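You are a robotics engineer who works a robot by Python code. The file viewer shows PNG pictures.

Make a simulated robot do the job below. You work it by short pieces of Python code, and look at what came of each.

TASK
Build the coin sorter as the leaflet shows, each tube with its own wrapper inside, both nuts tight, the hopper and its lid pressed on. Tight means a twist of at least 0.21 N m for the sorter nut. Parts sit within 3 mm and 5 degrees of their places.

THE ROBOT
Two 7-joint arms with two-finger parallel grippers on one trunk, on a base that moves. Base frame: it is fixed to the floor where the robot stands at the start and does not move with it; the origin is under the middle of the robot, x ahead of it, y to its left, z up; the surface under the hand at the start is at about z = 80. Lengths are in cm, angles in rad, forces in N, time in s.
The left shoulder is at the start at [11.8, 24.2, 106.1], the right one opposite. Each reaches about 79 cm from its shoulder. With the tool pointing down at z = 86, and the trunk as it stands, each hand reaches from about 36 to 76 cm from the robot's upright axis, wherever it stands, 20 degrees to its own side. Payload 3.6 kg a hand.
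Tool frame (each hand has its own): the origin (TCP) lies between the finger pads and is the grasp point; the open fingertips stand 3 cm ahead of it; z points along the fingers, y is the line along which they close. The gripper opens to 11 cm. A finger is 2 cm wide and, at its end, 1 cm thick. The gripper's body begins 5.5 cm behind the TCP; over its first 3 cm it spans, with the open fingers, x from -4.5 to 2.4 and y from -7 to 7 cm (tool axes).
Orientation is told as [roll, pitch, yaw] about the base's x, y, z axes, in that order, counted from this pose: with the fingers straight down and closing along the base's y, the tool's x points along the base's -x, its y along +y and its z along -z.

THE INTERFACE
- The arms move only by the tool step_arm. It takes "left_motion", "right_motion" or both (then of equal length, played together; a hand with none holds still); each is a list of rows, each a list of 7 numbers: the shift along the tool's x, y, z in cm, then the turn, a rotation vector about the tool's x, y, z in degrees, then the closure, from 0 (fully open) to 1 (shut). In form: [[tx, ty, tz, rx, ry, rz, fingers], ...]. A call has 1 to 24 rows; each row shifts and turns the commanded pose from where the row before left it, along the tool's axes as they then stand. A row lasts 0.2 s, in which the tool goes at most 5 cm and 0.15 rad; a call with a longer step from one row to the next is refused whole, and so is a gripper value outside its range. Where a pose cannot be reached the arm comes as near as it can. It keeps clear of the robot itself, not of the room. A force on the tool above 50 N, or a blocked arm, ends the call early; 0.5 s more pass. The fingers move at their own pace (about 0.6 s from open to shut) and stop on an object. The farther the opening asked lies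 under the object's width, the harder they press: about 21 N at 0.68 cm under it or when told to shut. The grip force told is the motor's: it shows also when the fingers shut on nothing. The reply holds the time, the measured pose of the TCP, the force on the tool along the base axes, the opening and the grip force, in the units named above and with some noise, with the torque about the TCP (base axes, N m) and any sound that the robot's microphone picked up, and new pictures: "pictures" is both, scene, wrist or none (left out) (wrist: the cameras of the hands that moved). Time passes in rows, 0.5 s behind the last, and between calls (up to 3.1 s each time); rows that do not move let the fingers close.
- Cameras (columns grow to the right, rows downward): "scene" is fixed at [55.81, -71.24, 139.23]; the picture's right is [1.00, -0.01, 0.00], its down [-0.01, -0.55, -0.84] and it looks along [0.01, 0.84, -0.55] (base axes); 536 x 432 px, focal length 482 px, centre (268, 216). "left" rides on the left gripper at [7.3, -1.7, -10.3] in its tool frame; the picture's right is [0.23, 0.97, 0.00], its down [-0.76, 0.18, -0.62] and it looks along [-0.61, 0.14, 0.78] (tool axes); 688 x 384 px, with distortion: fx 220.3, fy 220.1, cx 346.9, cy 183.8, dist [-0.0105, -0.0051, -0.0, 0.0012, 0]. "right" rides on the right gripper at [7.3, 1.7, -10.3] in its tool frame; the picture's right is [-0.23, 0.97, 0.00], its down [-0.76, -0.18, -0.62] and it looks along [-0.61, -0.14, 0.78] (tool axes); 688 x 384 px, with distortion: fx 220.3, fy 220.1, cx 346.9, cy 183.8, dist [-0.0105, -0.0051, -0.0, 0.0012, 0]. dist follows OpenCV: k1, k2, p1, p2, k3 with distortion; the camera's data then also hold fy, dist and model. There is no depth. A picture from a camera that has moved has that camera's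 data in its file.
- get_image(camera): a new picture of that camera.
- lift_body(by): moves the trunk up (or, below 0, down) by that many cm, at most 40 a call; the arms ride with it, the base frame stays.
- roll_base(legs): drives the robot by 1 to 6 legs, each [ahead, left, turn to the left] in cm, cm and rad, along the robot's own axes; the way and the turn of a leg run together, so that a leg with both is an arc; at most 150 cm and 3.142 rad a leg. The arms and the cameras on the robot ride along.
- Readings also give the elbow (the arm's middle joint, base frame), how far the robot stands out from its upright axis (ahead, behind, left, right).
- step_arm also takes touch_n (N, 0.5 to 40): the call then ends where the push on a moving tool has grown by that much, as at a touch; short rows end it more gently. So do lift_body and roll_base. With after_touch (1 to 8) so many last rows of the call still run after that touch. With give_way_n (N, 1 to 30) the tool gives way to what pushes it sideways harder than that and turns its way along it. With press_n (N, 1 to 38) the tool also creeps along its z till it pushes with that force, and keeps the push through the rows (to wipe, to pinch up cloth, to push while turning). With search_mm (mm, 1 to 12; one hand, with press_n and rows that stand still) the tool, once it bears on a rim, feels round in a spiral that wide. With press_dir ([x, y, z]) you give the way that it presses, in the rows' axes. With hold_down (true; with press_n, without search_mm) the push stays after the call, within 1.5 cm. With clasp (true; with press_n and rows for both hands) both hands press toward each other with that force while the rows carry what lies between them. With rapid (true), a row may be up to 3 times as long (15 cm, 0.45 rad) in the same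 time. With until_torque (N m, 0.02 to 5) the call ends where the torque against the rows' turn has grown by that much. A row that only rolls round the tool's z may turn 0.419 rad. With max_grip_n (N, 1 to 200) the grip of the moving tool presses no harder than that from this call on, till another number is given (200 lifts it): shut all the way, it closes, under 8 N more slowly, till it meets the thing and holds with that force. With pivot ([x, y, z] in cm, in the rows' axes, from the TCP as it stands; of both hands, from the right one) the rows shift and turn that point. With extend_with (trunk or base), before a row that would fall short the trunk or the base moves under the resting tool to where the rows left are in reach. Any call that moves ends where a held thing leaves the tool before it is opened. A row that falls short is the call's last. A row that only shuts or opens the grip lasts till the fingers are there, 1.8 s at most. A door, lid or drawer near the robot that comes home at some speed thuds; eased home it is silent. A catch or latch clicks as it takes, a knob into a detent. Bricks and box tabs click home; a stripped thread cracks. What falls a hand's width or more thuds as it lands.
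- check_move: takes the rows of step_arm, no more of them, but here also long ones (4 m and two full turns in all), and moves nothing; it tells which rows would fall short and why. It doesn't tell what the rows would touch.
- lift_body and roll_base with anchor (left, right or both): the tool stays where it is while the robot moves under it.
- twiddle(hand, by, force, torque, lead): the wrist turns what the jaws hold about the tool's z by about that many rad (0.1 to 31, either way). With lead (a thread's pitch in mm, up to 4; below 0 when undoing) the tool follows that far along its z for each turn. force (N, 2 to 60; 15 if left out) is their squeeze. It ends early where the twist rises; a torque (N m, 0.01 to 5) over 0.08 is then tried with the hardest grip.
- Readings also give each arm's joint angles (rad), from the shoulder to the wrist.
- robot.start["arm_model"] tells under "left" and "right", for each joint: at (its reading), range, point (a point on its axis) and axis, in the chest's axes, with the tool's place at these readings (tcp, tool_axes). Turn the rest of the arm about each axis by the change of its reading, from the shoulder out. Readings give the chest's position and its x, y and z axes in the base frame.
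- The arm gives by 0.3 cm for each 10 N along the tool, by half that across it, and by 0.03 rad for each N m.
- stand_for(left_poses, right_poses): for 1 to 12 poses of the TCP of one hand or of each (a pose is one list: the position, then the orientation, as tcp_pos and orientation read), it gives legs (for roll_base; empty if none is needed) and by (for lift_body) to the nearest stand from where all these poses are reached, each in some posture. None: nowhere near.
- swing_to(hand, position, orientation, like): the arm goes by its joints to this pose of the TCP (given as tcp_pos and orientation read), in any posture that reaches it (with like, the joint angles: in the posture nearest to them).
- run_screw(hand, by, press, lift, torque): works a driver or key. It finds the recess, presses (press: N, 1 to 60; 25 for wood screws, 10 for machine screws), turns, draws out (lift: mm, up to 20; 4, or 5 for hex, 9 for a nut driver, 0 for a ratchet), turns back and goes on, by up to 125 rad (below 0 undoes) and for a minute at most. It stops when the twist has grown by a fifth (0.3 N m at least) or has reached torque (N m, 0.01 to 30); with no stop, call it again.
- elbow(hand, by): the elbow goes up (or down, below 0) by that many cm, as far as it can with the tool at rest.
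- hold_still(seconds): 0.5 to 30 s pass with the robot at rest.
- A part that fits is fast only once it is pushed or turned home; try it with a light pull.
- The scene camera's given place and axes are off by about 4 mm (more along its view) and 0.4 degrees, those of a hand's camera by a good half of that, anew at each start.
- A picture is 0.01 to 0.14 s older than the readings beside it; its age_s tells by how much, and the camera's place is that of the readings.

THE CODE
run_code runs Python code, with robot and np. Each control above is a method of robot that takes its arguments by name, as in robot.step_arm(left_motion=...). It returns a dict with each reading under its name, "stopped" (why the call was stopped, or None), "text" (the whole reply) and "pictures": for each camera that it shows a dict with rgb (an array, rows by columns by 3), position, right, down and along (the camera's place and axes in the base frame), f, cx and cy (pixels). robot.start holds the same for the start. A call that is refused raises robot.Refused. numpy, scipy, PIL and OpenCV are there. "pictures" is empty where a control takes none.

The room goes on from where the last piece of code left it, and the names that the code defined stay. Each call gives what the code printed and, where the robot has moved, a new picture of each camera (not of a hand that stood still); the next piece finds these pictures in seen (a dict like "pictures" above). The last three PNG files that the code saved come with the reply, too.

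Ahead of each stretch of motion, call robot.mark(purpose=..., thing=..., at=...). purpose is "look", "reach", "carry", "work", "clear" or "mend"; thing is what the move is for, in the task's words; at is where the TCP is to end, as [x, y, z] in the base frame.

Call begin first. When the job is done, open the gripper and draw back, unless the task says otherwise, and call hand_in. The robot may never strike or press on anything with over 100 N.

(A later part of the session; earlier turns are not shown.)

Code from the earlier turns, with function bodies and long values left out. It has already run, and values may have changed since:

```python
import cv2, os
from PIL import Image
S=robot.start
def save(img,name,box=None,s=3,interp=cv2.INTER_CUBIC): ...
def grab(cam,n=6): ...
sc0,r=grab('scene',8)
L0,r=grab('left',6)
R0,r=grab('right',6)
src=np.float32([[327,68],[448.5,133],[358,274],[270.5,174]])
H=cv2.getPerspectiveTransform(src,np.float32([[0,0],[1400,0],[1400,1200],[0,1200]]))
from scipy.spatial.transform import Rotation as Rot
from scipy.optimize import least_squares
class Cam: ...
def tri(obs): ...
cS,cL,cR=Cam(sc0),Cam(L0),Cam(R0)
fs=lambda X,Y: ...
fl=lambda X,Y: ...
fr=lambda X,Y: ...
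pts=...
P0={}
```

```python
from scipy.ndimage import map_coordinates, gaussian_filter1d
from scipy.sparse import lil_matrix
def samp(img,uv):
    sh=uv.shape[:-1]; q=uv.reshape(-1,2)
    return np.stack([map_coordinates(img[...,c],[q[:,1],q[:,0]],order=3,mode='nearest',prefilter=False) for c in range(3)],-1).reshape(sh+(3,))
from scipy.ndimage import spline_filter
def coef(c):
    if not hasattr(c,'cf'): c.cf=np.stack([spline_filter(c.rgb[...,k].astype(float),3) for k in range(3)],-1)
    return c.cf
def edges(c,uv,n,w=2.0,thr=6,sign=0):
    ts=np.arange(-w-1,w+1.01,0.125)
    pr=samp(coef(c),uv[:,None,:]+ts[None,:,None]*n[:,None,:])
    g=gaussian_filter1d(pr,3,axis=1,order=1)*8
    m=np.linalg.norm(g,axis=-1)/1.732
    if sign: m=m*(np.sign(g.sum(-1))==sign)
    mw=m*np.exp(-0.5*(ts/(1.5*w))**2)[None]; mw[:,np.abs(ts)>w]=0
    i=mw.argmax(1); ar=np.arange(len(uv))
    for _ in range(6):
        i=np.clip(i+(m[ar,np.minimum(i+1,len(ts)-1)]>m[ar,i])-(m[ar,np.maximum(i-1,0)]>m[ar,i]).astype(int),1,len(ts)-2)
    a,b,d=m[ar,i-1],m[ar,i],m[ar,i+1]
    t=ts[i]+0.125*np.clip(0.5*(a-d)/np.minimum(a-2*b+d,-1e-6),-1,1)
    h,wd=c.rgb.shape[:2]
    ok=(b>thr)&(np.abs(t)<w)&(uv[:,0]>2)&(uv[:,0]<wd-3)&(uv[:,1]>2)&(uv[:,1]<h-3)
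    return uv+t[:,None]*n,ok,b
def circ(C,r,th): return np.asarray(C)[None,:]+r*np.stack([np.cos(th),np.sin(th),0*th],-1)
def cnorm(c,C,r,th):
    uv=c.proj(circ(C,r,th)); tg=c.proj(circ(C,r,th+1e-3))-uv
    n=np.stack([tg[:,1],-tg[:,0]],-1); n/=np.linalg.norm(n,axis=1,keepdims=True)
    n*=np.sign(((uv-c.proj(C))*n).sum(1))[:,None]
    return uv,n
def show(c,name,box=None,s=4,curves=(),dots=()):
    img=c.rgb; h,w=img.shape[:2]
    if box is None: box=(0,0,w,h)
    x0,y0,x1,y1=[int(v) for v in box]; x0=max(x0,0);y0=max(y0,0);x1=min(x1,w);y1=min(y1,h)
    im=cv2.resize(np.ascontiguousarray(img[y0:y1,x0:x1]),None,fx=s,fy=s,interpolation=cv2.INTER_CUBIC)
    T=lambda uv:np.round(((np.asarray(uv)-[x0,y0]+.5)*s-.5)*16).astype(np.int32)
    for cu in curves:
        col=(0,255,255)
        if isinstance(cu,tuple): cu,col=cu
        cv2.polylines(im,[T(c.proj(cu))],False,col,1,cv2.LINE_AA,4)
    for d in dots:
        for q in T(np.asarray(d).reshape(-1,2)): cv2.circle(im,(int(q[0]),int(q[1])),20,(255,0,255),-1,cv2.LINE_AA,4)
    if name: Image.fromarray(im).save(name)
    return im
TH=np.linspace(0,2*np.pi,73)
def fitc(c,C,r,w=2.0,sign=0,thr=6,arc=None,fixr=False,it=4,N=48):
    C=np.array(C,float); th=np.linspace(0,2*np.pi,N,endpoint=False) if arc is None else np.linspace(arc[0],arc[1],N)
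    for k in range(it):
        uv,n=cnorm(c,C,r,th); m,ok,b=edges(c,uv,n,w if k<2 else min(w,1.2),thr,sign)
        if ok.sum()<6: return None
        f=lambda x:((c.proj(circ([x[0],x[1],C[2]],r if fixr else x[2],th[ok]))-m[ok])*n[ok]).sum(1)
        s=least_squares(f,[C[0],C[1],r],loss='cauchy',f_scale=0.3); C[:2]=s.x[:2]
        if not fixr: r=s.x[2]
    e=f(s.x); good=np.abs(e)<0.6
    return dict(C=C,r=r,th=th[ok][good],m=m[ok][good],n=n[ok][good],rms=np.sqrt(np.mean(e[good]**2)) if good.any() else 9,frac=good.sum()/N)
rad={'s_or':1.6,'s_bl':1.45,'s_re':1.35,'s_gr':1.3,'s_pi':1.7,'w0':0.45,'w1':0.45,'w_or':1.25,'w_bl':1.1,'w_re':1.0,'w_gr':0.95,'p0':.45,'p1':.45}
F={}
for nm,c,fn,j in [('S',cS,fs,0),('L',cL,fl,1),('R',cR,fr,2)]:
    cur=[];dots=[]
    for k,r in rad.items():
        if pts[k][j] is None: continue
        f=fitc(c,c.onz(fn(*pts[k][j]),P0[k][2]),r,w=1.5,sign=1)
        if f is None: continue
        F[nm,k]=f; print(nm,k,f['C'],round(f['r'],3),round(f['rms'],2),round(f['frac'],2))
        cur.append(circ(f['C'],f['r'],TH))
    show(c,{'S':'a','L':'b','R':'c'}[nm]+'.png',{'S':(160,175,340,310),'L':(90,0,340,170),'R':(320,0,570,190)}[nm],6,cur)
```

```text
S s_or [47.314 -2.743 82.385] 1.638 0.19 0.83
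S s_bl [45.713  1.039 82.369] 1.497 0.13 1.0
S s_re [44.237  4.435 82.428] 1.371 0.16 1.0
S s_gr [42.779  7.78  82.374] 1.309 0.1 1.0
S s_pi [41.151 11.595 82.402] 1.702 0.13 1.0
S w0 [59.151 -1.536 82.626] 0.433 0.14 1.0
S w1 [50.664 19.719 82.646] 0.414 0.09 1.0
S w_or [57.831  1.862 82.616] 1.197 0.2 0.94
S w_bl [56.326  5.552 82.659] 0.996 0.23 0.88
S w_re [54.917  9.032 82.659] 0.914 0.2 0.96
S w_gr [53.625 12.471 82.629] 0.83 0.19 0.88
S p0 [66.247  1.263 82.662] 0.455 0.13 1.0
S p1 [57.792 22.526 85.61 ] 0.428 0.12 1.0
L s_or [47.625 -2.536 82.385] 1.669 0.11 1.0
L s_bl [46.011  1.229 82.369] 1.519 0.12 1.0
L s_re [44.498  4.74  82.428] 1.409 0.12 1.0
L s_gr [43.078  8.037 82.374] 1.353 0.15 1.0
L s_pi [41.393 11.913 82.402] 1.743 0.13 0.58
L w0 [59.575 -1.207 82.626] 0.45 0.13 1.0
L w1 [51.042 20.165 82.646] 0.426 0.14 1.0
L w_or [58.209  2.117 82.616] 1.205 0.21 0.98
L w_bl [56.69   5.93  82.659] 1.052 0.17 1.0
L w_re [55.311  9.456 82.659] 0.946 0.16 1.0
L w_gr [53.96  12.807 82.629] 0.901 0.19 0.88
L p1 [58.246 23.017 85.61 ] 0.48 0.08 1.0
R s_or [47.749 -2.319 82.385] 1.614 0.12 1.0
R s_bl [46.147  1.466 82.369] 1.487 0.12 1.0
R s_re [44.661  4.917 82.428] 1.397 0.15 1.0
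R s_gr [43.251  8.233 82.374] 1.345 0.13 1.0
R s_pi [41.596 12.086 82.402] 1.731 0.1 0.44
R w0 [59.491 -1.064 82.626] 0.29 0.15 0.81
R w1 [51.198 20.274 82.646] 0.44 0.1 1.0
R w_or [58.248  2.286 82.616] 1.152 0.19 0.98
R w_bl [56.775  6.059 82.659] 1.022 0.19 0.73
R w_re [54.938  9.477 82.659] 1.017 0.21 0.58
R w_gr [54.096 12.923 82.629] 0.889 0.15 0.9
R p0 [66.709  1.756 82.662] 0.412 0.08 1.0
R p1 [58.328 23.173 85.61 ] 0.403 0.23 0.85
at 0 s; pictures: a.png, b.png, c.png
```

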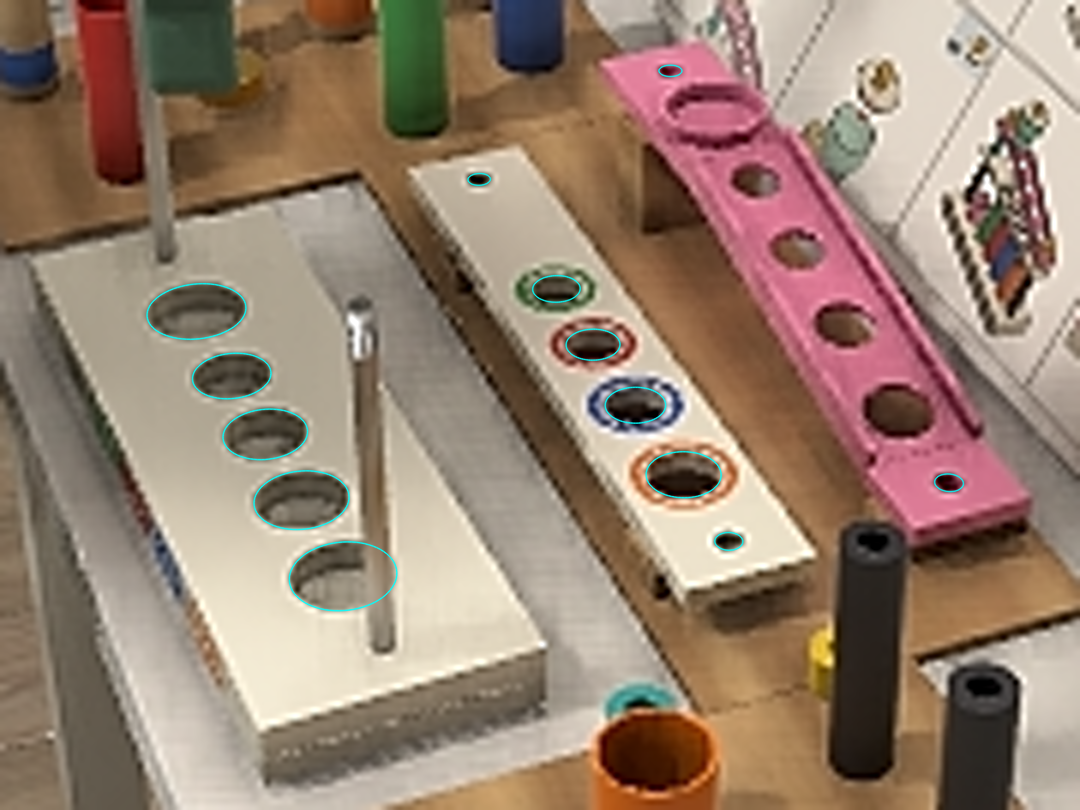

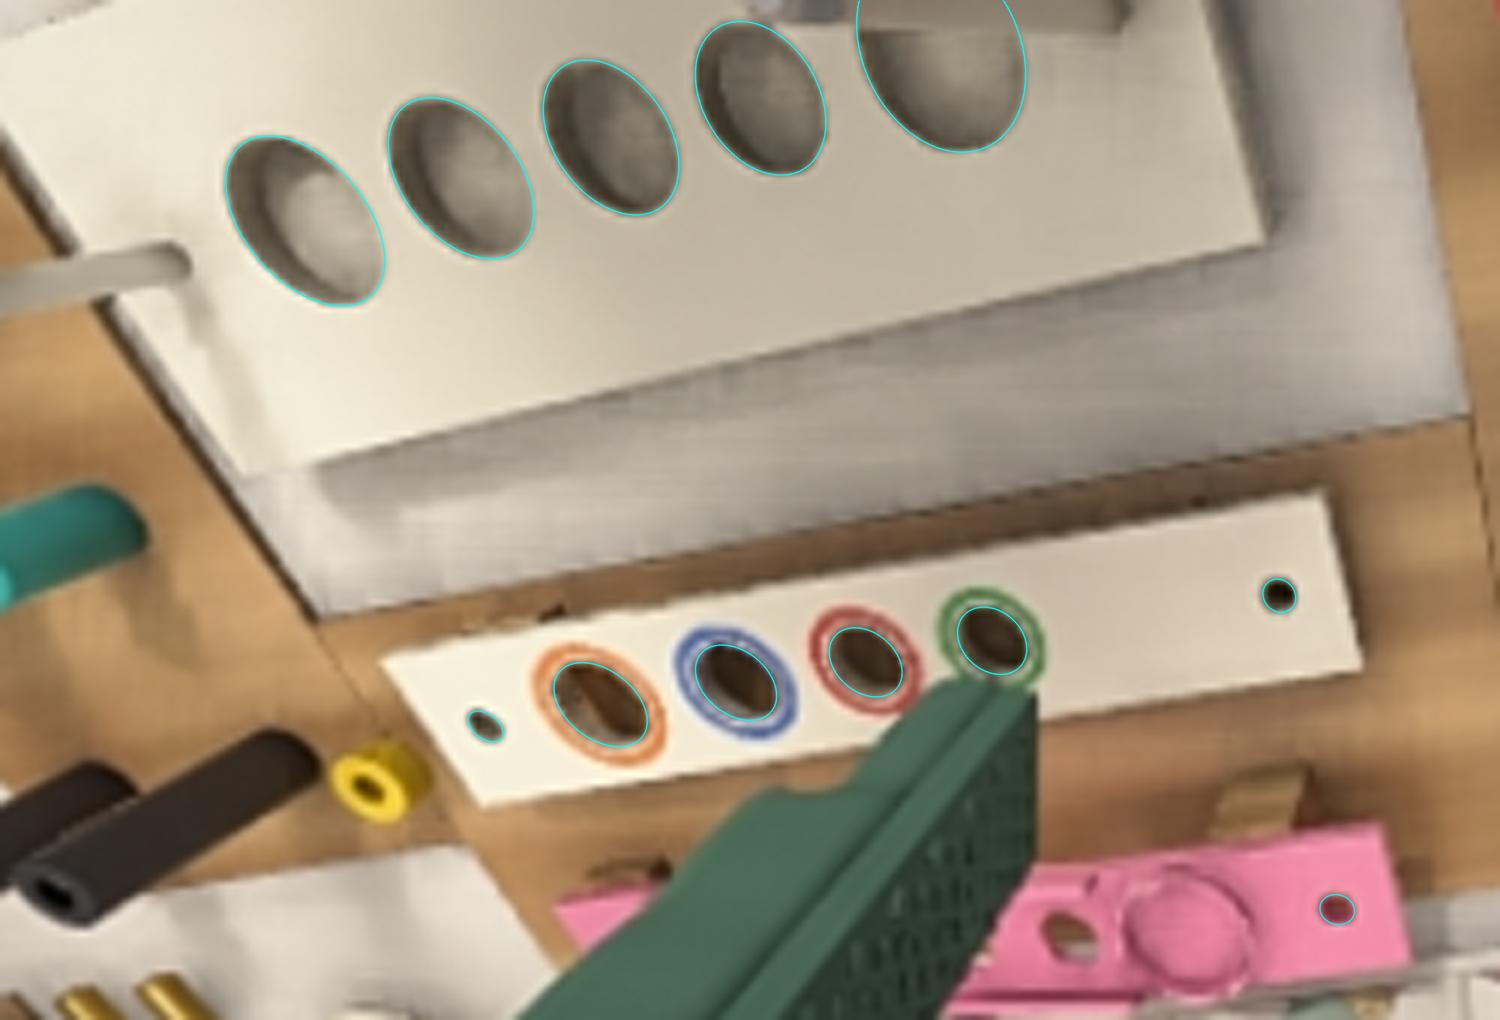

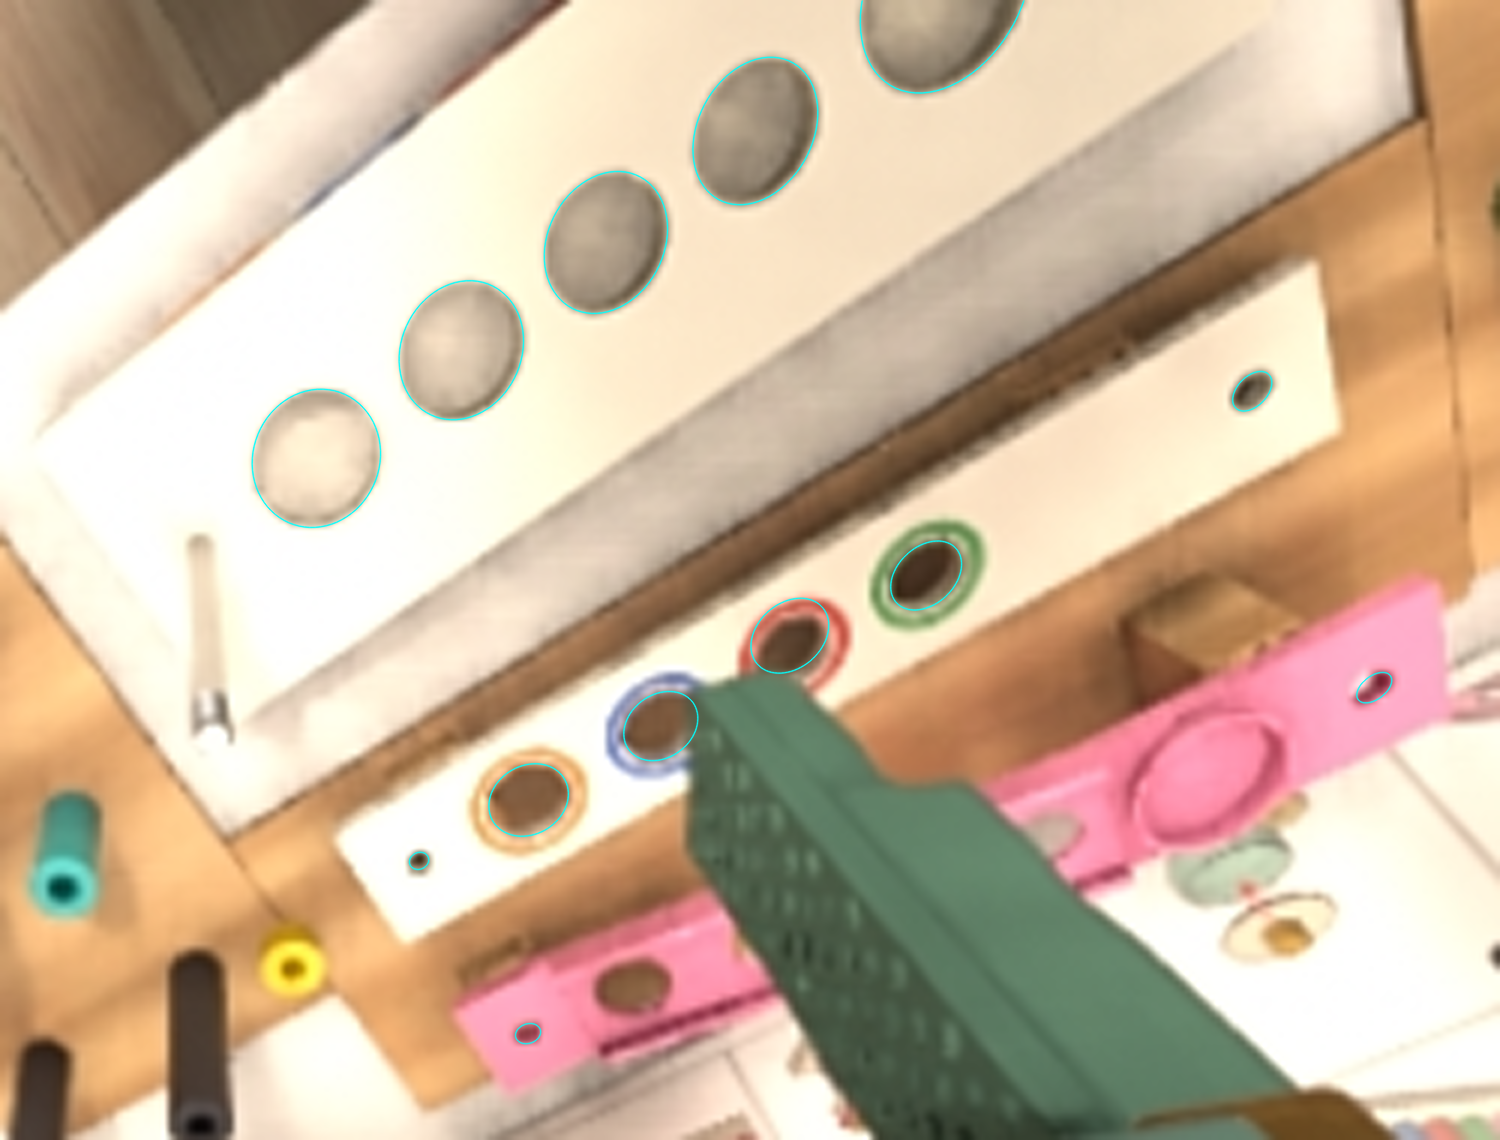

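```python
V={}      # named scalars
PRI={}    # priors name:(value,sigma)
CORR={'S':np.zeros(6),'L':np.zeros(6),'R':np.zeros(6)}
VIEWS=[]; OBS=[]
def addview(p,nm):
    c=Cam(p,CORR[nm]); c.nm=nm; c.d=np.zeros(6); c.id=len(VIEWS); VIEWS.append(c); return c
def opts(o,V):
    kx,ky,kr,k0,k1=o['k']; th=o['th']; r=V[kr] if kr else 0.
    z=V[k0]+(V[k1]-V[k0])*o['h']
    return np.stack([V[kx]+r*np.cos(th),V[ky]+r*np.sin(th),z+0*th],-1)
def ores(o,V):
    return ((o['c'].proj(opts(o,V))-o['m'])*o['n']).sum(1)*o['w']
def addobs(c,k,th,h,m,n,sig=0.15,tag=None):
    if len(th)==0: return
    w=1/(sig*np.sqrt(max(len(th)/6,1)))
    OBS.append(dict(c=c,k=k,th=np.array(th,float),h=np.array(h,float)+0*np.array(th,float),m=np.array(m),n=np.array(n),w=w,tag=tag))
def addpt(c,name,uv,sig=0.5,kz=None):
    kz=kz or name+'.z'
    addobs(c,(name+'.x',name+'.y',None,kz,kz),[0,0],0,[uv,uv],[[1,0],[0,1]],sig,name)
def addcirc(c,name,f,kz=None,kr=None,sig=0.15):
    kz=kz or name+'.z'
    addobs(c,(name+'.x',name+'.y',kr or name+'.r',kz,kz),f['th'],0,f['m'],f['n'],sig,name)
SIGC={'S':np.array([.25,.25,.5,.005,.005,.005]),'L':np.array([.15,.15,.25,.003,.003,.003]),'R':np.array([.15,.15,.25,.003,.003,.003])}
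SIGV=np.array([.012,.012,.012,.0004,.0004,.0004])
EXTRA=[]
def bundle(it=6,verbose=False):
    keys=sorted({k for o in OBS for k in o['k'] if k}); idx={k:i for i,k in enumerate(keys)}; n=len(keys)
    ci={nm:n+6*i for i,nm in enumerate('SLR')}; n+=18
    used=sorted({o['c'].id for o in OBS if o['c'].nm!='S'}); vi={v:n+6*i for i,v in enumerate(used)}; n+=6*len(used)
    for _ in range(it):
        for c in VIEWS: c.set(CORR[c.nm]+c.d)
        A=np.eye(n)*1e-2; b=np.zeros(n); tot=0
        for o in OBS:
            c=o['c']; r=ores(o,V); cols=[];J=[]
            for k in {k for k in o['k'] if k}:
                V[k]+=1e-4; J.append((ores(o,V)-r)/1e-4); V[k]-=1e-4; cols.append(idx[k])
            for j in range(6):
                d=np.zeros(6); d[j]=1e-5; c.set(CORR[c.nm]+c.d+d); g=(ores(o,V)-r)/1e-5
                J.append(g); cols.append(ci[c.nm]+j)
                if c.nm!='S': J.append(g); cols.append(vi[c.id]+j)
            c.set(CORR[c.nm]+c.d)
            J=np.array(J).T; e=r/o['w']; sc=0.4 if len(r)>2 else 1.0; w=1/(1+(e/sc)**2)
            A[np.ix_(cols,cols)]+=J.T@(J*w[:,None]); b[cols]+=J.T@(r*w); tot+=(r*r*w).sum()
        for k,(v,s) in PRI.items():
            if k in idx: A[idx[k],idx[k]]+=1/s**2; b[idx[k]]+=(V[k]-v)/s**2
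        for nm in 'SLR':
            i=np.arange(6)+ci[nm]; A[i,i]+=1/SIGC[nm]**2; b[i]+=CORR[nm]/SIGC[nm]**2
        for v in used:
            i=np.arange(6)+vi[v]; A[i,i]+=1/SIGV**2; b[i]+=VIEWS[v].d/SIGV**2
        d=-np.linalg.solve(A,b)
        for k in keys: V[k]+=d[idx[k]]
        for nm in 'SLR': CORR[nm]=CORR[nm]+d[ci[nm]:ci[nm]+6]
        for v in used: VIEWS[v].d=VIEWS[v].d+d[vi[v]:vi[v]+6]
    for c in VIEWS: c.set(CORR[c.nm]+c.d)
    global SD
    sd=np.sqrt(np.diag(np.linalg.inv(A))); SD={k:sd[idx[k]] for k in keys}
    if verbose:
        for nm in 'SLR': print(nm,CORR[nm][:3],np.degrees(CORR[nm][3:]),'sd',sd[ci[nm]:ci[nm]+3],np.degrees(sd[ci[nm]+3:ci[nm]+6]))
        print('chi2',round(tot,1),'n',len(OBS))
vS,vL,vR=addview(sc0,'S'),addview(L0,'L'),addview(R0,'R'); vv={'S':vS,'L':vL,'R':vR}
V['zbase']=82.4; V['zw']=82.65; V['zmat']=80.3; PRI['zmat']=(80.3,0.2)
for k in rad:
    V[k+'.x'],V[k+'.y'],V[k+'.z']=P0[k]; V[k+'.r']=F['S',k]['r']
for (nm,k),f in F.items():
    if (nm,k) in [('R','w0'),('R','w_re'),('R','p1')]: continue
    addcirc(vv[nm],k,f,kz='zbase' if k[0]=='s' else 'zw' if k[0]=='w' else None,sig=0.15 if k[0]=='s' else .25)
for k in ['m1','m2','m3']:
    V[k+'.x'],V[k+'.y'],_=P0[k]
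    for nm,fn,j in [('S',fs,0),('L',fl,1),('R',fr,2)]: addpt(vv[nm],k,fn(*pts[k][j]),0.7,'zmat')
for k in ['rodS_t','nutR','t_or','teal','blk1','blk2','t_gr','t_bl','w_or_t','w_re_t']:
    V[k+'.x'],V[k+'.y'],V[k+'.z']=P0[k]
    for nm,fn,j in [('S',fs,0),('L',fl,1),('R',fr,2)]:
        if pts[k][j]: addpt(vv[nm],k,fn(*pts[k][j]),0.5)
bundle(10,True)
for k in sorted(V):
    if k in SD: print(k,round(V[k],2),round(SD[k],2),end=' | ')
save(sc0['rgb'],'a.png',(140,0,290,230),6)
save(L0['rgb'],'b.png',(320,0,450,160),7)
```

```text
S [ 0.019 -0.082 -0.07 ] [ 0.096  0.243 -0.126] sd [0.182 0.164 0.338] [0.091 0.105 0.129]
L [ 0.027 -0.036  0.228] [-0.063 -0.1   -0.018] sd [0.13  0.115 0.148] [0.13  0.105 0.093]
R [-0.047  0.01  -0.094] [-0.063 -0.045 -0.155] sd [0.117 0.11  0.144] [0.124 0.119 0.099]
chi2 132.9 n 72
blk1.x 63.1 0.16 | blk1.y -8.8 0.15 | blk1.z 88.78 0.15 | blk2.x 65.51 0.16 | blk2.y -14.76 0.16 | blk2.z 88.76 0.15 | m1.x 45.86 0.15 | m1.y -11.99 0.15 | m2.x 50.74 0.16 | m2.y -24.47 0.18 | m3.x 46.35 0.16 | m3.y 24.13 0.16 | nutR.x 50.25 0.15 | nutR.y -13.99 0.15 | nutR.z 82.1 0.16 | p0.r 0.43 0.02 | p0.x 66.73 0.16 | p0.y 1.69 0.13 | p0.z 82.64 0.16 | p1.r 0.47 0.02 | p1.x 58.27 0.15 | p1.y 23.02 0.13 | p1.z 85.64 0.15 | rodS_t.x 49.05 0.13 | rodS_t.y -5.73 0.13 | rodS_t.z 94.63 0.13 | s_bl.r 1.5 0.01 | s_bl.x 46.11 0.14 | s_bl.y 1.35 0.11 | s_gr.r 1.34 0.01 | s_gr.x 43.19 0.14 | s_gr.y 8.13 0.11 | s_or.r 1.64 0.01 | s_or.x 47.72 0.14 | s_or.y -2.42 0.12 | s_pi.r 1.72 0.01 | s_pi.x 41.54 0.14 | s_pi.y 11.98 0.12 | s_re.r 1.4 0.01 | s_re.x 44.62 0.14 | s_re.y 4.82 0.11 | t_bl.x 52.67 0.16 | t_bl.y 32.74 0.18 | t_bl.z 88.24 0.18 | t_gr.x 48.3 0.15 | t_gr.y 27.5 0.16 | t_gr.z 88.15 0.17 | t_or.x 56.98 0.15 | t_or.y -16.28 0.15 | t_or.z 87.99 0.15 | teal.x 56.64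 0.15 | teal.y -11.33 0.15 | teal.z 84.98 0.16 | w0.r 0.44 0.02 | w0.x 59.61 0.15 | w0.y -1.13 0.13 | w1.r 0.43 0.01 | w1.x 51.13 0.14 | w1.y 20.19 0.13 | w_bl.r 1.03 0.01 | w_bl.x 56.77 0.14 | w_bl.y 5.99 0.12 | w_gr.r 0.89 0.01 | w_gr.x 54.04 0.14 | w_gr.y 12.85 0.12 | w_or.r 1.19 0.01 | w_or.x 58.26 0.15 | w_or.y 2.2 0.12 | w_or_t.x 44.71 0.16 | w_or_t.y 35.29 0.19 | w_or_t.z 89.46 0.21 | w_re.r 0.94 0.02 | w_re.x 55.38 0.14 | w_re.y 9.5 0.12 | w_re_t.x 50.78 0.17 | w_re_t.y 37.71 0.21 | w_re_t.z 89.51 0.21 | zbase 82.39 0.15 | zmat 80.35 0.15 | zw 82.63 0.15 |
at 0 s; pictures: a.png, b.png
```

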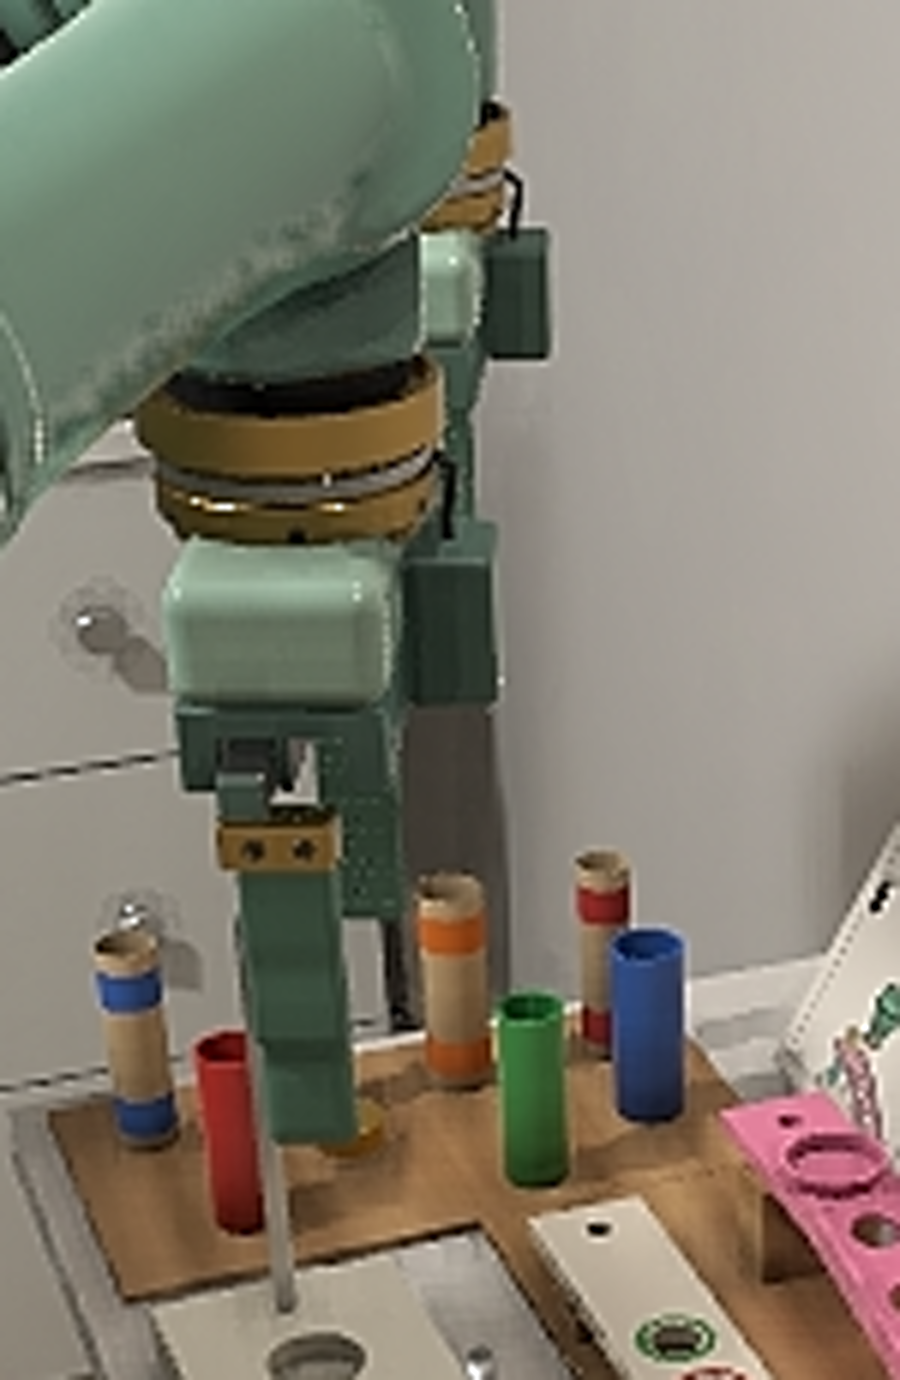

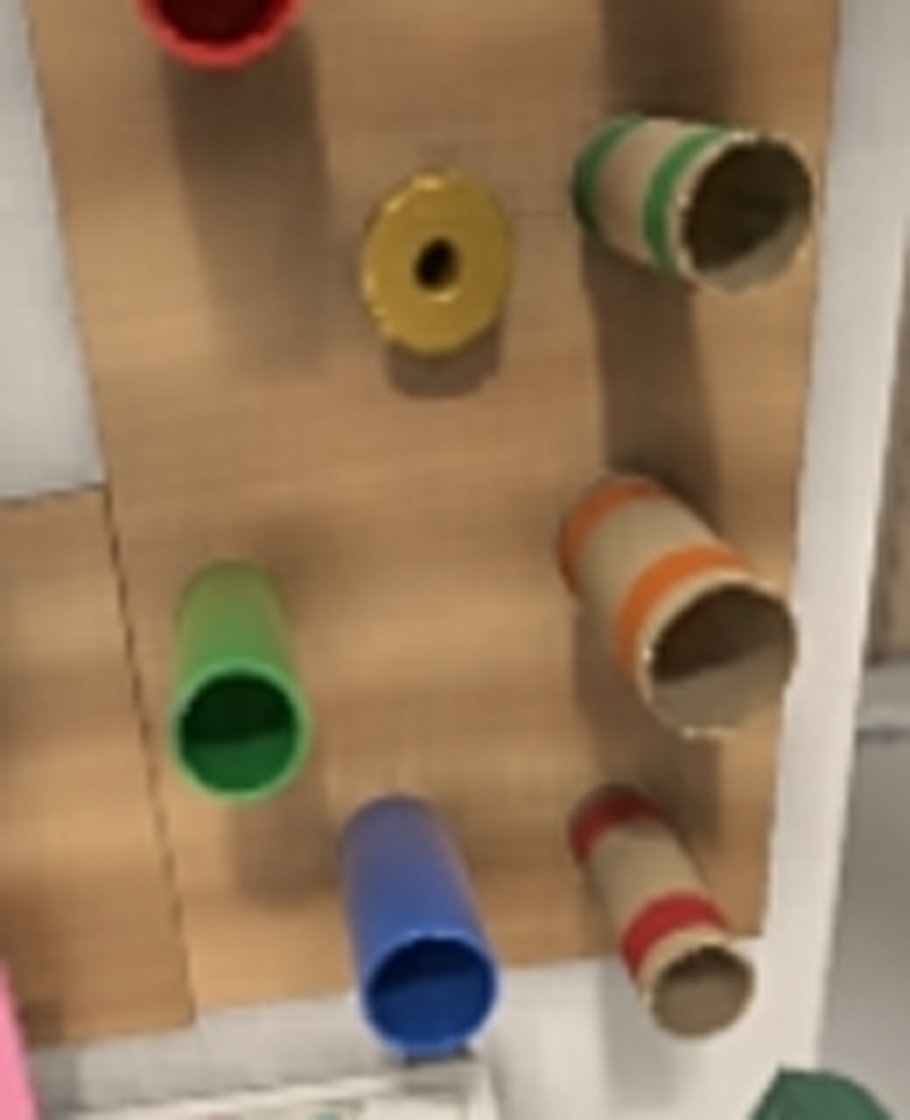

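```python
def cylgeo(c,x,y,r):
    d=np.hypot(c.t[0]-x,c.t[1]-y); ph=np.arctan2(c.t[1]-y,c.t[0]-x); al=np.arccos(min(r/d,0.999)); return ph,al
def cylcurves(c,x,y,r,zb,zt):
    ph,al=cylgeo(c,x,y,r)
    top=circ([x,y,zt],r,TH); bot=circ([x,y,zb],r,np.linspace(ph-al,ph+al,30))
    s=[np.array([[x+r*np.cos(a),y+r*np.sin(a),z] for z in np.linspace(zb,zt,8)]) for a in (ph-al,ph+al)]
    return [top,bot]+s
def cyledges(c,x,y,r,zb,zt,parts='tbs',w=2.0,thr=6,hr=(0.05,0.95),N=16):
    ph,al=cylgeo(c,x,y,r); out=[]
    if 't' in parts:
        th=np.linspace(ph+al,ph+2*np.pi-al,N); uv,n=cnorm(c,[x,y,zt],r,th); out.append((th,np.ones(N),uv,n))
    if 'n' in parts:
        th=np.linspace(ph-al,ph+al,N); uv,n=cnorm(c,[x,y,zt],r,th); out.append((th,np.ones(N),uv,n))
    if 'b' in parts:
        th=np.linspace(ph-al,ph+al,N); uv,n=cnorm(c,[x,y,zb],r,th); out.append((th,np.zeros(N),uv,n))
    for a,key in ((ph-al,'l'),(ph+al,'r')):
        if 's' in parts or key in parts:
            h=np.linspace(hr[0],hr[1],N); P=np.stack([x+r*np.cos(a)+0*h,y+r*np.sin(a)+0*h,zb+(zt-zb)*h],-1)
            uv=c.proj(P); tg=c.proj(P+[0,0,.01])-uv; n=np.stack([tg[:,1],-tg[:,0]],-1); n/=np.linalg.norm(n,axis=1,keepdims=True)
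            n*=np.sign(((c.proj(P+[.01*np.cos(a),.01*np.sin(a),0])-uv)*n).sum(1))[:,None]
            out.append((a+0*h,h,uv,n))
    res=[]
    for th,h,uv,n in out:
        m,ok,b=edges(c,uv,n,w,thr)
        if ok.any(): res.append((th[ok],h[ok],m[ok],n[ok]))
    return res
def fitcyl(views,x0,free='xyr',ws=(2.5,1.5,1.0),thr=6,hr=(0.05,0.95)):
    # views: list of (cam,parts); x0=(x,y,r,zb,zt)
    p=np.array(x0,float); fi=['xyrbt'.index(a) for a in free]
    for w in ws:
        E=[(c,e) for c,parts in views for e in cyledges(c,*p,parts=parts,w=w,thr=thr,hr=hr)]
        def f(q):
            pp=p.copy(); pp[fi]=q; o=[]
            for c,(th,h,m,n) in E:
                P=np.stack([pp[0]+pp[2]*np.cos(th),pp[1]+pp[2]*np.sin(th),pp[3]+(pp[4]-pp[3])*h],-1)
                o.append(((c.proj(P)-m)*n).sum(1))
            return np.concatenate(o)
        s=least_squares(lambda q:np.r_[f(q),0.3*(q-p[fi])],p[fi],loss='cauchy',f_scale=0.3); p[fi]=s.x
    e=f(s.x); return p,E,(round(float(np.median(np.abs(e))),2),round(float((np.abs(e)<.6).mean()),2))
fa=lambda X,Y:np.array([140+X/6-.5,Y/6-.5]); fb=lambda X,Y:np.array([320+X/7-.5,Y/7-.5])
g=lambda k:[V[k+'.x'],V[k+'.y']]
CY={}
init={
't_gr':(g('t_gr'),1.28,80.35,88.1,[(vS,'tbs'),(vL,'tbs'),(vR,'tbs')]),
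't_bl':(g('t_bl'),1.45,80.35,88.1,[(vS,'tbs'),(vL,'tbs'),(vR,'tbs')]),
't_or':(g('t_or'),1.6,80.35,88.1,[(vS,'tbs'),(vL,'tbs'),(vR,'tbs')]),
't_re':(vS.onz(fa(226,1046),88.1)[:2],1.33,80.35,88.1,[(vS,'tbl'),(vL,'t')]),
'p_or':(g('w_or_t'),1.35,80.35,89.4,[(vS,'tbs'),(vL,'tbs')]),
'p_re':(g('w_re_t'),1.05,80.35,89.4,[(vS,'ts'),(vL,'tbs')]),
'p_bl':(vS.onz(fa(127,945),89.4)[:2],1.2,80.35,89.4,[(vS,'tbs')]),
'p_gr':(vL.onz(fb(748,213),89.4)[:2],1.0,80.35,89.4,[(vL,'tbs')]),
'blk1':(g('blk1'),0.9,80.35,88.77,[(vS,'tbs'),(vL,'tbs'),(vR,'tbs')]),
'blk2':(g('blk2'),0.9,80.35,88.77,[(vS,'tbs'),(vL,'tbs'),(vR,'tbs')]),
'teal':(g('teal'),0.9,80.35,84.98,[(vS,'t'),(vL,'tbs'),(vR,'tbs')]),
'yel':([62.8,-5.4],0.9,80.35,82.1,[(vL,'tbs'),(vR,'tbs')]),
'nutR':(g('nutR'),1.4,80.7,82.1,[(vS,'tbs'),(vL,'tbs'),(vR,'tbs')]),
'nutL':(vL.onz(fb(437,263),82.1)[:2],1.4,80.7,82.1,[(vL,'tn')]),
't_pi':(vS.onz(fs(580,973),85)[:2],1.65,80.0,85,[(vS,'tbs')]),
}
cur={'S':[],'L':[],'R':[]}
for k,(xy,r,zb,zt,vw) in init.items():
    free='xyrbt' if len(vw)>1 and k not in('t_re','yel') else 'xyrt' if k not in ('nutL',) else 'xyr'
    p,E,q=fitcyl(vw,[*xy,r,zb,zt],free); CY[k]=p; print(k,p.round(2),q)
    for nm in 'SLR': cur[nm]+=cylcurves(vv[nm],*p)
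show(vS,'a.png',(140,130,400,420),4,cur['S'])
show(vL,'b.png',(0,0,450,170),4,cur['L'])
show(vR,'c.png',(220,0,688,220),3,cur['R'])
```

```text
t_gr [48.32 27.51  1.22 80.69 88.08] (0.23, 0.84)
t_bl [52.72 32.8   1.42 80.77 88.18] (0.17, 0.88)
t_or [ 57.04 -16.37   1.48  80.52  88.05] (0.23, 0.9)
t_re [37.2  24.74  1.15 80.35 87.92] (0.15, 0.93)
p_or [44.77 35.37  1.34 80.72 89.4 ] (0.18, 0.91)
p_re [50.89 37.8   1.07 80.8  89.43] (0.12, 0.92)
p_bl [32.46 31.    1.16 80.35 89.15] (0.13, 0.92)
p_gr [38.64 33.1   1.04 80.35 88.73] (0.22, 0.89)
blk1 [63.2  -8.82  0.95 80.64 88.79] (0.11, 0.95)
blk2 [ 65.6  -14.83   0.95  80.63  88.79] (0.13, 0.98)
teal [ 56.74 -11.41   0.94  80.58  85.06] (0.1, 0.97)
yel [62.98 -5.59  0.92 80.35 82.01] (0.29, 0.82)
nutR [ 50.28 -13.98   1.45  81.    82.09] (0.15, 0.92)
nutL [40.71 29.71  1.44 80.7  82.1 ] (0.21, 0.9)
t_pi [ 57.69 -27.24   1.66  80.    84.22] (0.14, 0.97)
at 0 s; pictures: a.png, b.png, c.png
```

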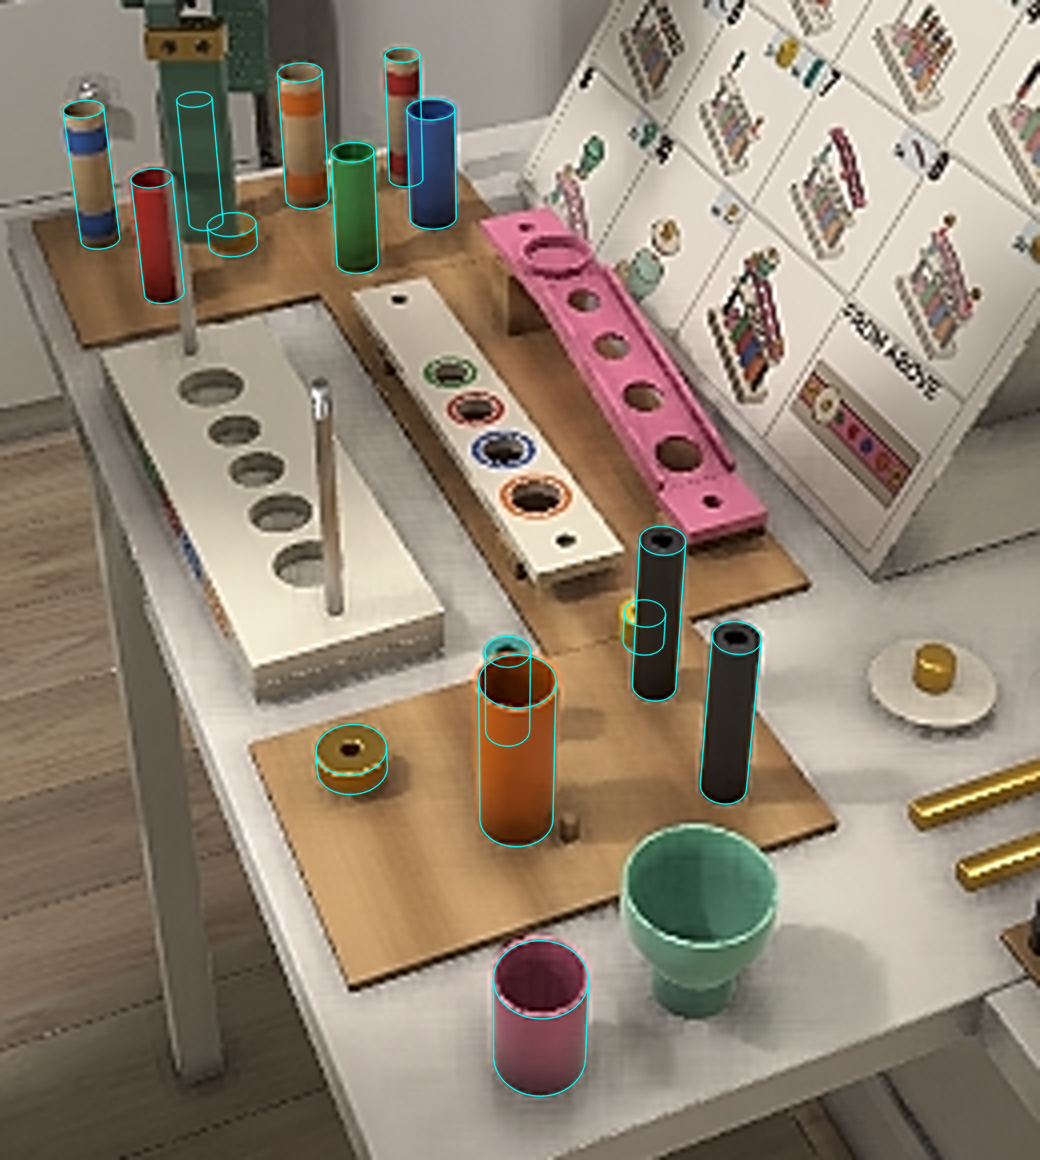

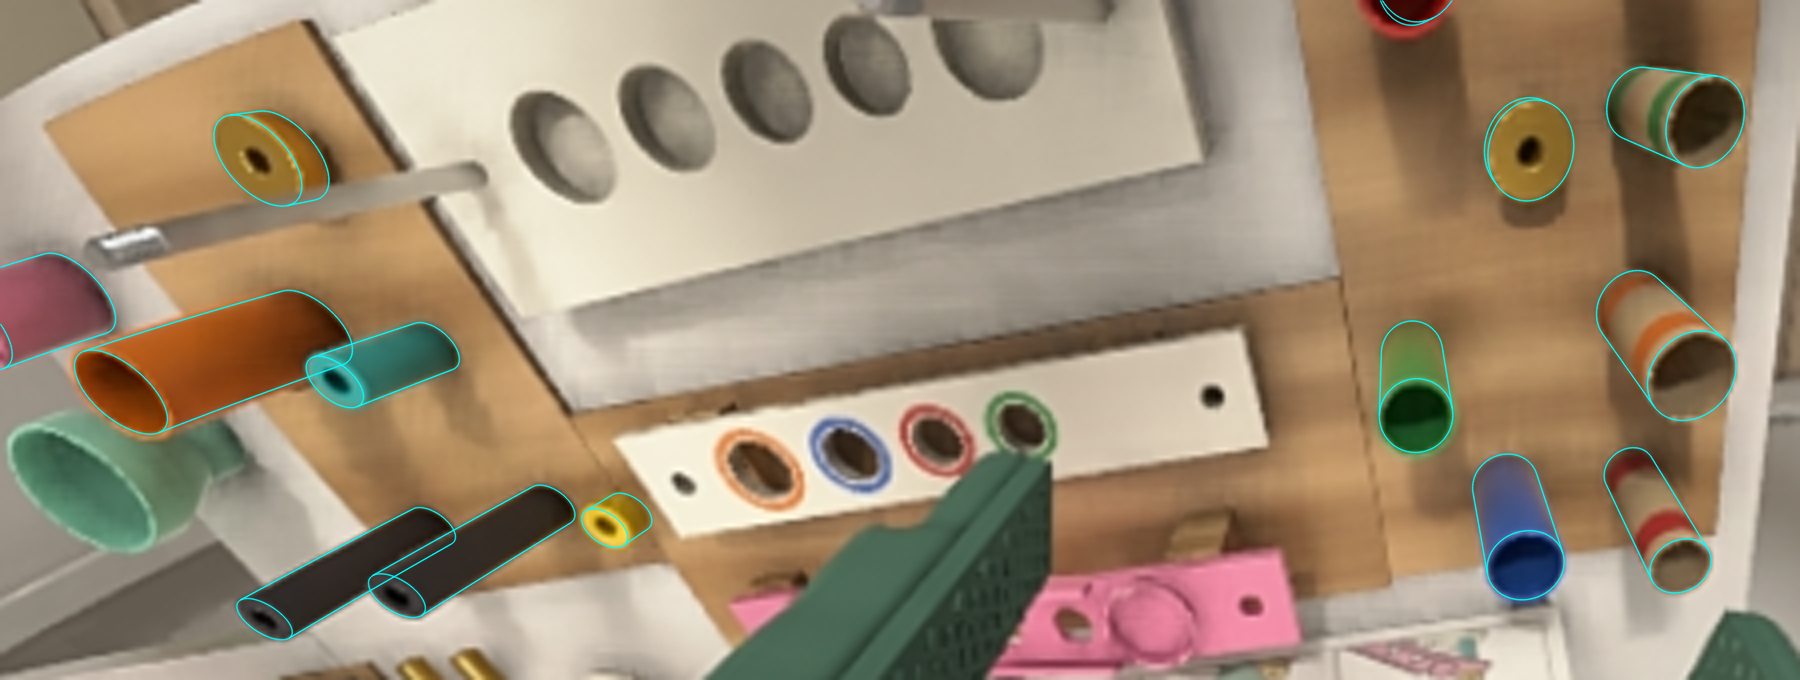

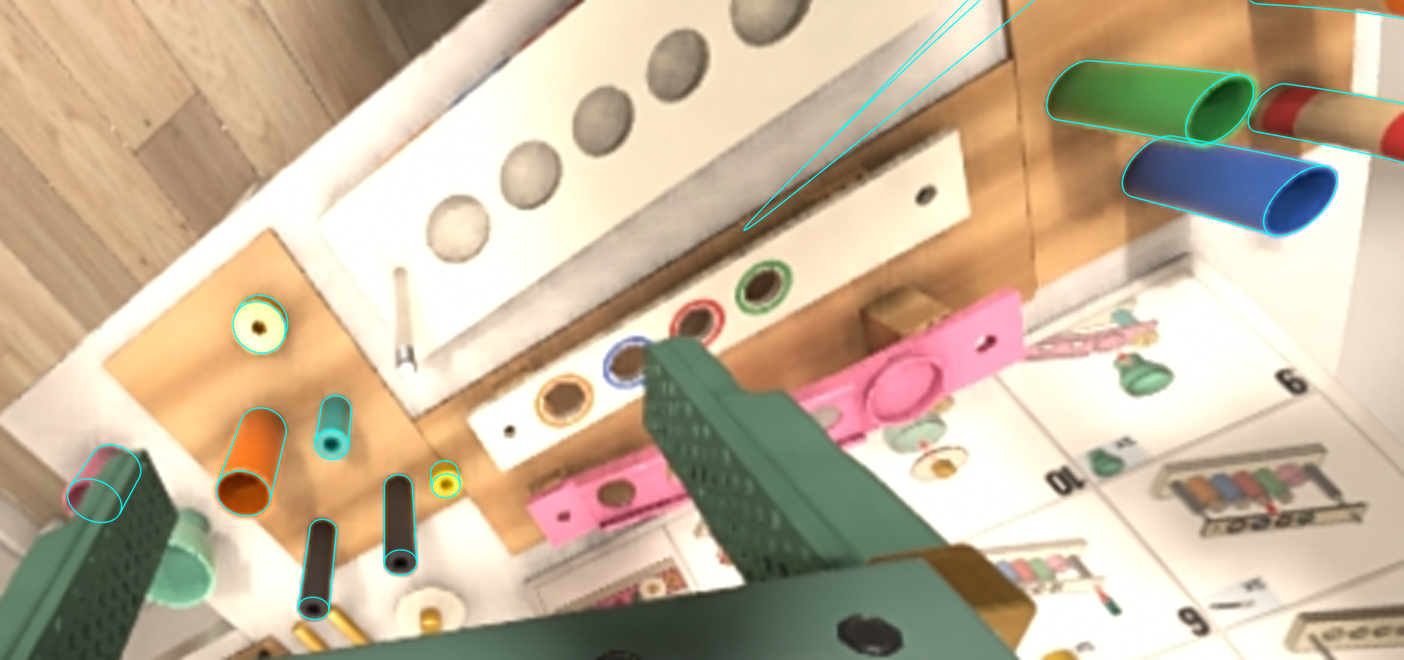

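```python
cur=[]
for k in ['s_or','s_bl','s_re','s_gr','s_pi']:
    x,y,r=V[k+'.x'],V[k+'.y'],V[k+'.r']
    for c in (vS,vL):
        ph=np.arctan2(c.t[1]-y,c.t[0]-x)+np.pi
        out=[]
        for dz in np.arange(0.3,2.0,0.1):
            th=np.linspace(ph-.7,ph+.7,15); uv,n=cnorm(c,[x,y,V['zbase']-dz],r-.03,th)
            a=samp(coef(c),uv-0.4*n)-samp(coef(c),uv+0.4*n); out.append(a.mean())
        print(k,c.nm,np.round(out,0))
U=np.array([V['s_pi.x']-V['s_or.x'],V['s_pi.y']-V['s_or.y'],0]); U/=np.linalg.norm(U); W=np.array([U[1],-U[0],0]); Z=np.array([0,0,1.])
print('U',U,np.degrees(np.arctan2(-U[0],U[1])))
rS=np.array([V['rodS_t.x'],V['rodS_t.y'],0]); 
p,E,q=fitcyl([(vS,'s'),(vL,'s'),(vR,'s')],[rS[0],rS[1],.38,82.4,93],'xyr'); print(p,q); rodS=p
rl=rS+23*U
p,E,q=fitcyl([(vS,'s'),(vL,'s')],[rl[0],rl[1],.38,82.4,88],'xyr'); print(p,q); rodL=p
print(np.linalg.norm(rodL[:2]-rodS[:2]))
show(vL,'a.png',(180,0,310,50),10,cylcurves(vL,*rodL[:4],97.6))
show(vS,'b.png',(170,195,250,300),10,[circ([V[k+'.x'],V[k+'.y'],V['zbase']-1],V[k+'.r'],TH[:37]) for k in ['s_or','s_bl','s_re','s_gr','s_pi']])

R0=np.diag([-1.,1,-1])
def Rof(o): return Rot.from_euler('xyz',o).as_matrix()@R0
def oof(R): return Rot.from_matrix(R@R0.T).as_euler('xyz')
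def RY(yaw,lean=0,side=0): return Rot.from_euler('z',yaw,degrees=True).as_matrix()@R0@Rot.from_euler('y',lean,degrees=True).as_matrix()@Rot.from_euler('x',side,degrees=True).as_matrix()
for h,p in (('left',L0),('right',R0_:=vR.p)):
    R=Rof(S[h+'_orientation']); t=np.array(S[h+'_tcp_pos']); c=Cam(p)
    print(h,(c.t0-t)@R,(R.T@c.R0).T)
```

```text
s_or S [ 13.  10.   2.  -6. -16. -18.  -1.  30.  47.  35.  11.  -1.   0.   4.   3.  -2.  -6.]
s_or L [-4. -4. -6. -7. -8. -4.  7. 20. 25. 21. 14.  8.  6.  5.  5.  5.  4.]
s_bl S [ 16.  21.   8.  -7. -19. -19.  -1.  26.  42.  34.  16.   3.  -2.  -6.  -9.  -5.   6.]
s_bl L [-4. -3. -4. -6. -6. -0.  9. 17. 19. 16. 11.  7.  5.  4.  4.  5.  5.]
s_re S [ 17.  14.   2.  -9. -17. -19.  -4.  23.  42.  35.  11.  -4.  -2.   6.  12.  20.  30.]
s_re L [-11.  -6.  -4.  -4.  -3.   1.   6.  11.  13.  13.  10.   6.   4.   2.   2.   2.   2.]
s_gr S [ 24.  21.   3. -12. -19. -14.  -0.  15.  22.  18.  11.   7.   8.  17.  34.  45.  38.]
s_gr L [-6. -3. -4. -5. -2.  6. 15. 20. 18. 11.  5.  2.  2.  3.  3.  3.  3.]
s_pi S [ 11.  15.   5.  -9. -18. -16.  -3.  17.  32.  33.  21.   5.  -6.  -7.   2.  10.  13.]
s_pi L [-7. -3. -1. -0.  1.  2.  4.  6.  6.  6.  5.  4.  4.  4.  4.  4.  4.]
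U [-0.394  0.919  0.   ] 23.196127580682145
[49.138 -5.723  0.384 82.4   93.   ] (0.23, 0.91)
[40.181 14.933  0.386 82.4   88.   ] (0.13, 0.98)
22.51402475701239
left [  7.521  -1.662 -10.337] [[ 0.227  0.974  0.   ]
 [-0.762  0.177 -0.622]
 [-0.606  0.141  0.783]]
right [  7.309   1.628 -10.274] [[-0.228  0.974  0.   ]
 [-0.76  -0.178 -0.625]
 [-0.608 -0.143  0.781]]
at 0 s; pictures: a.png, b.png
```

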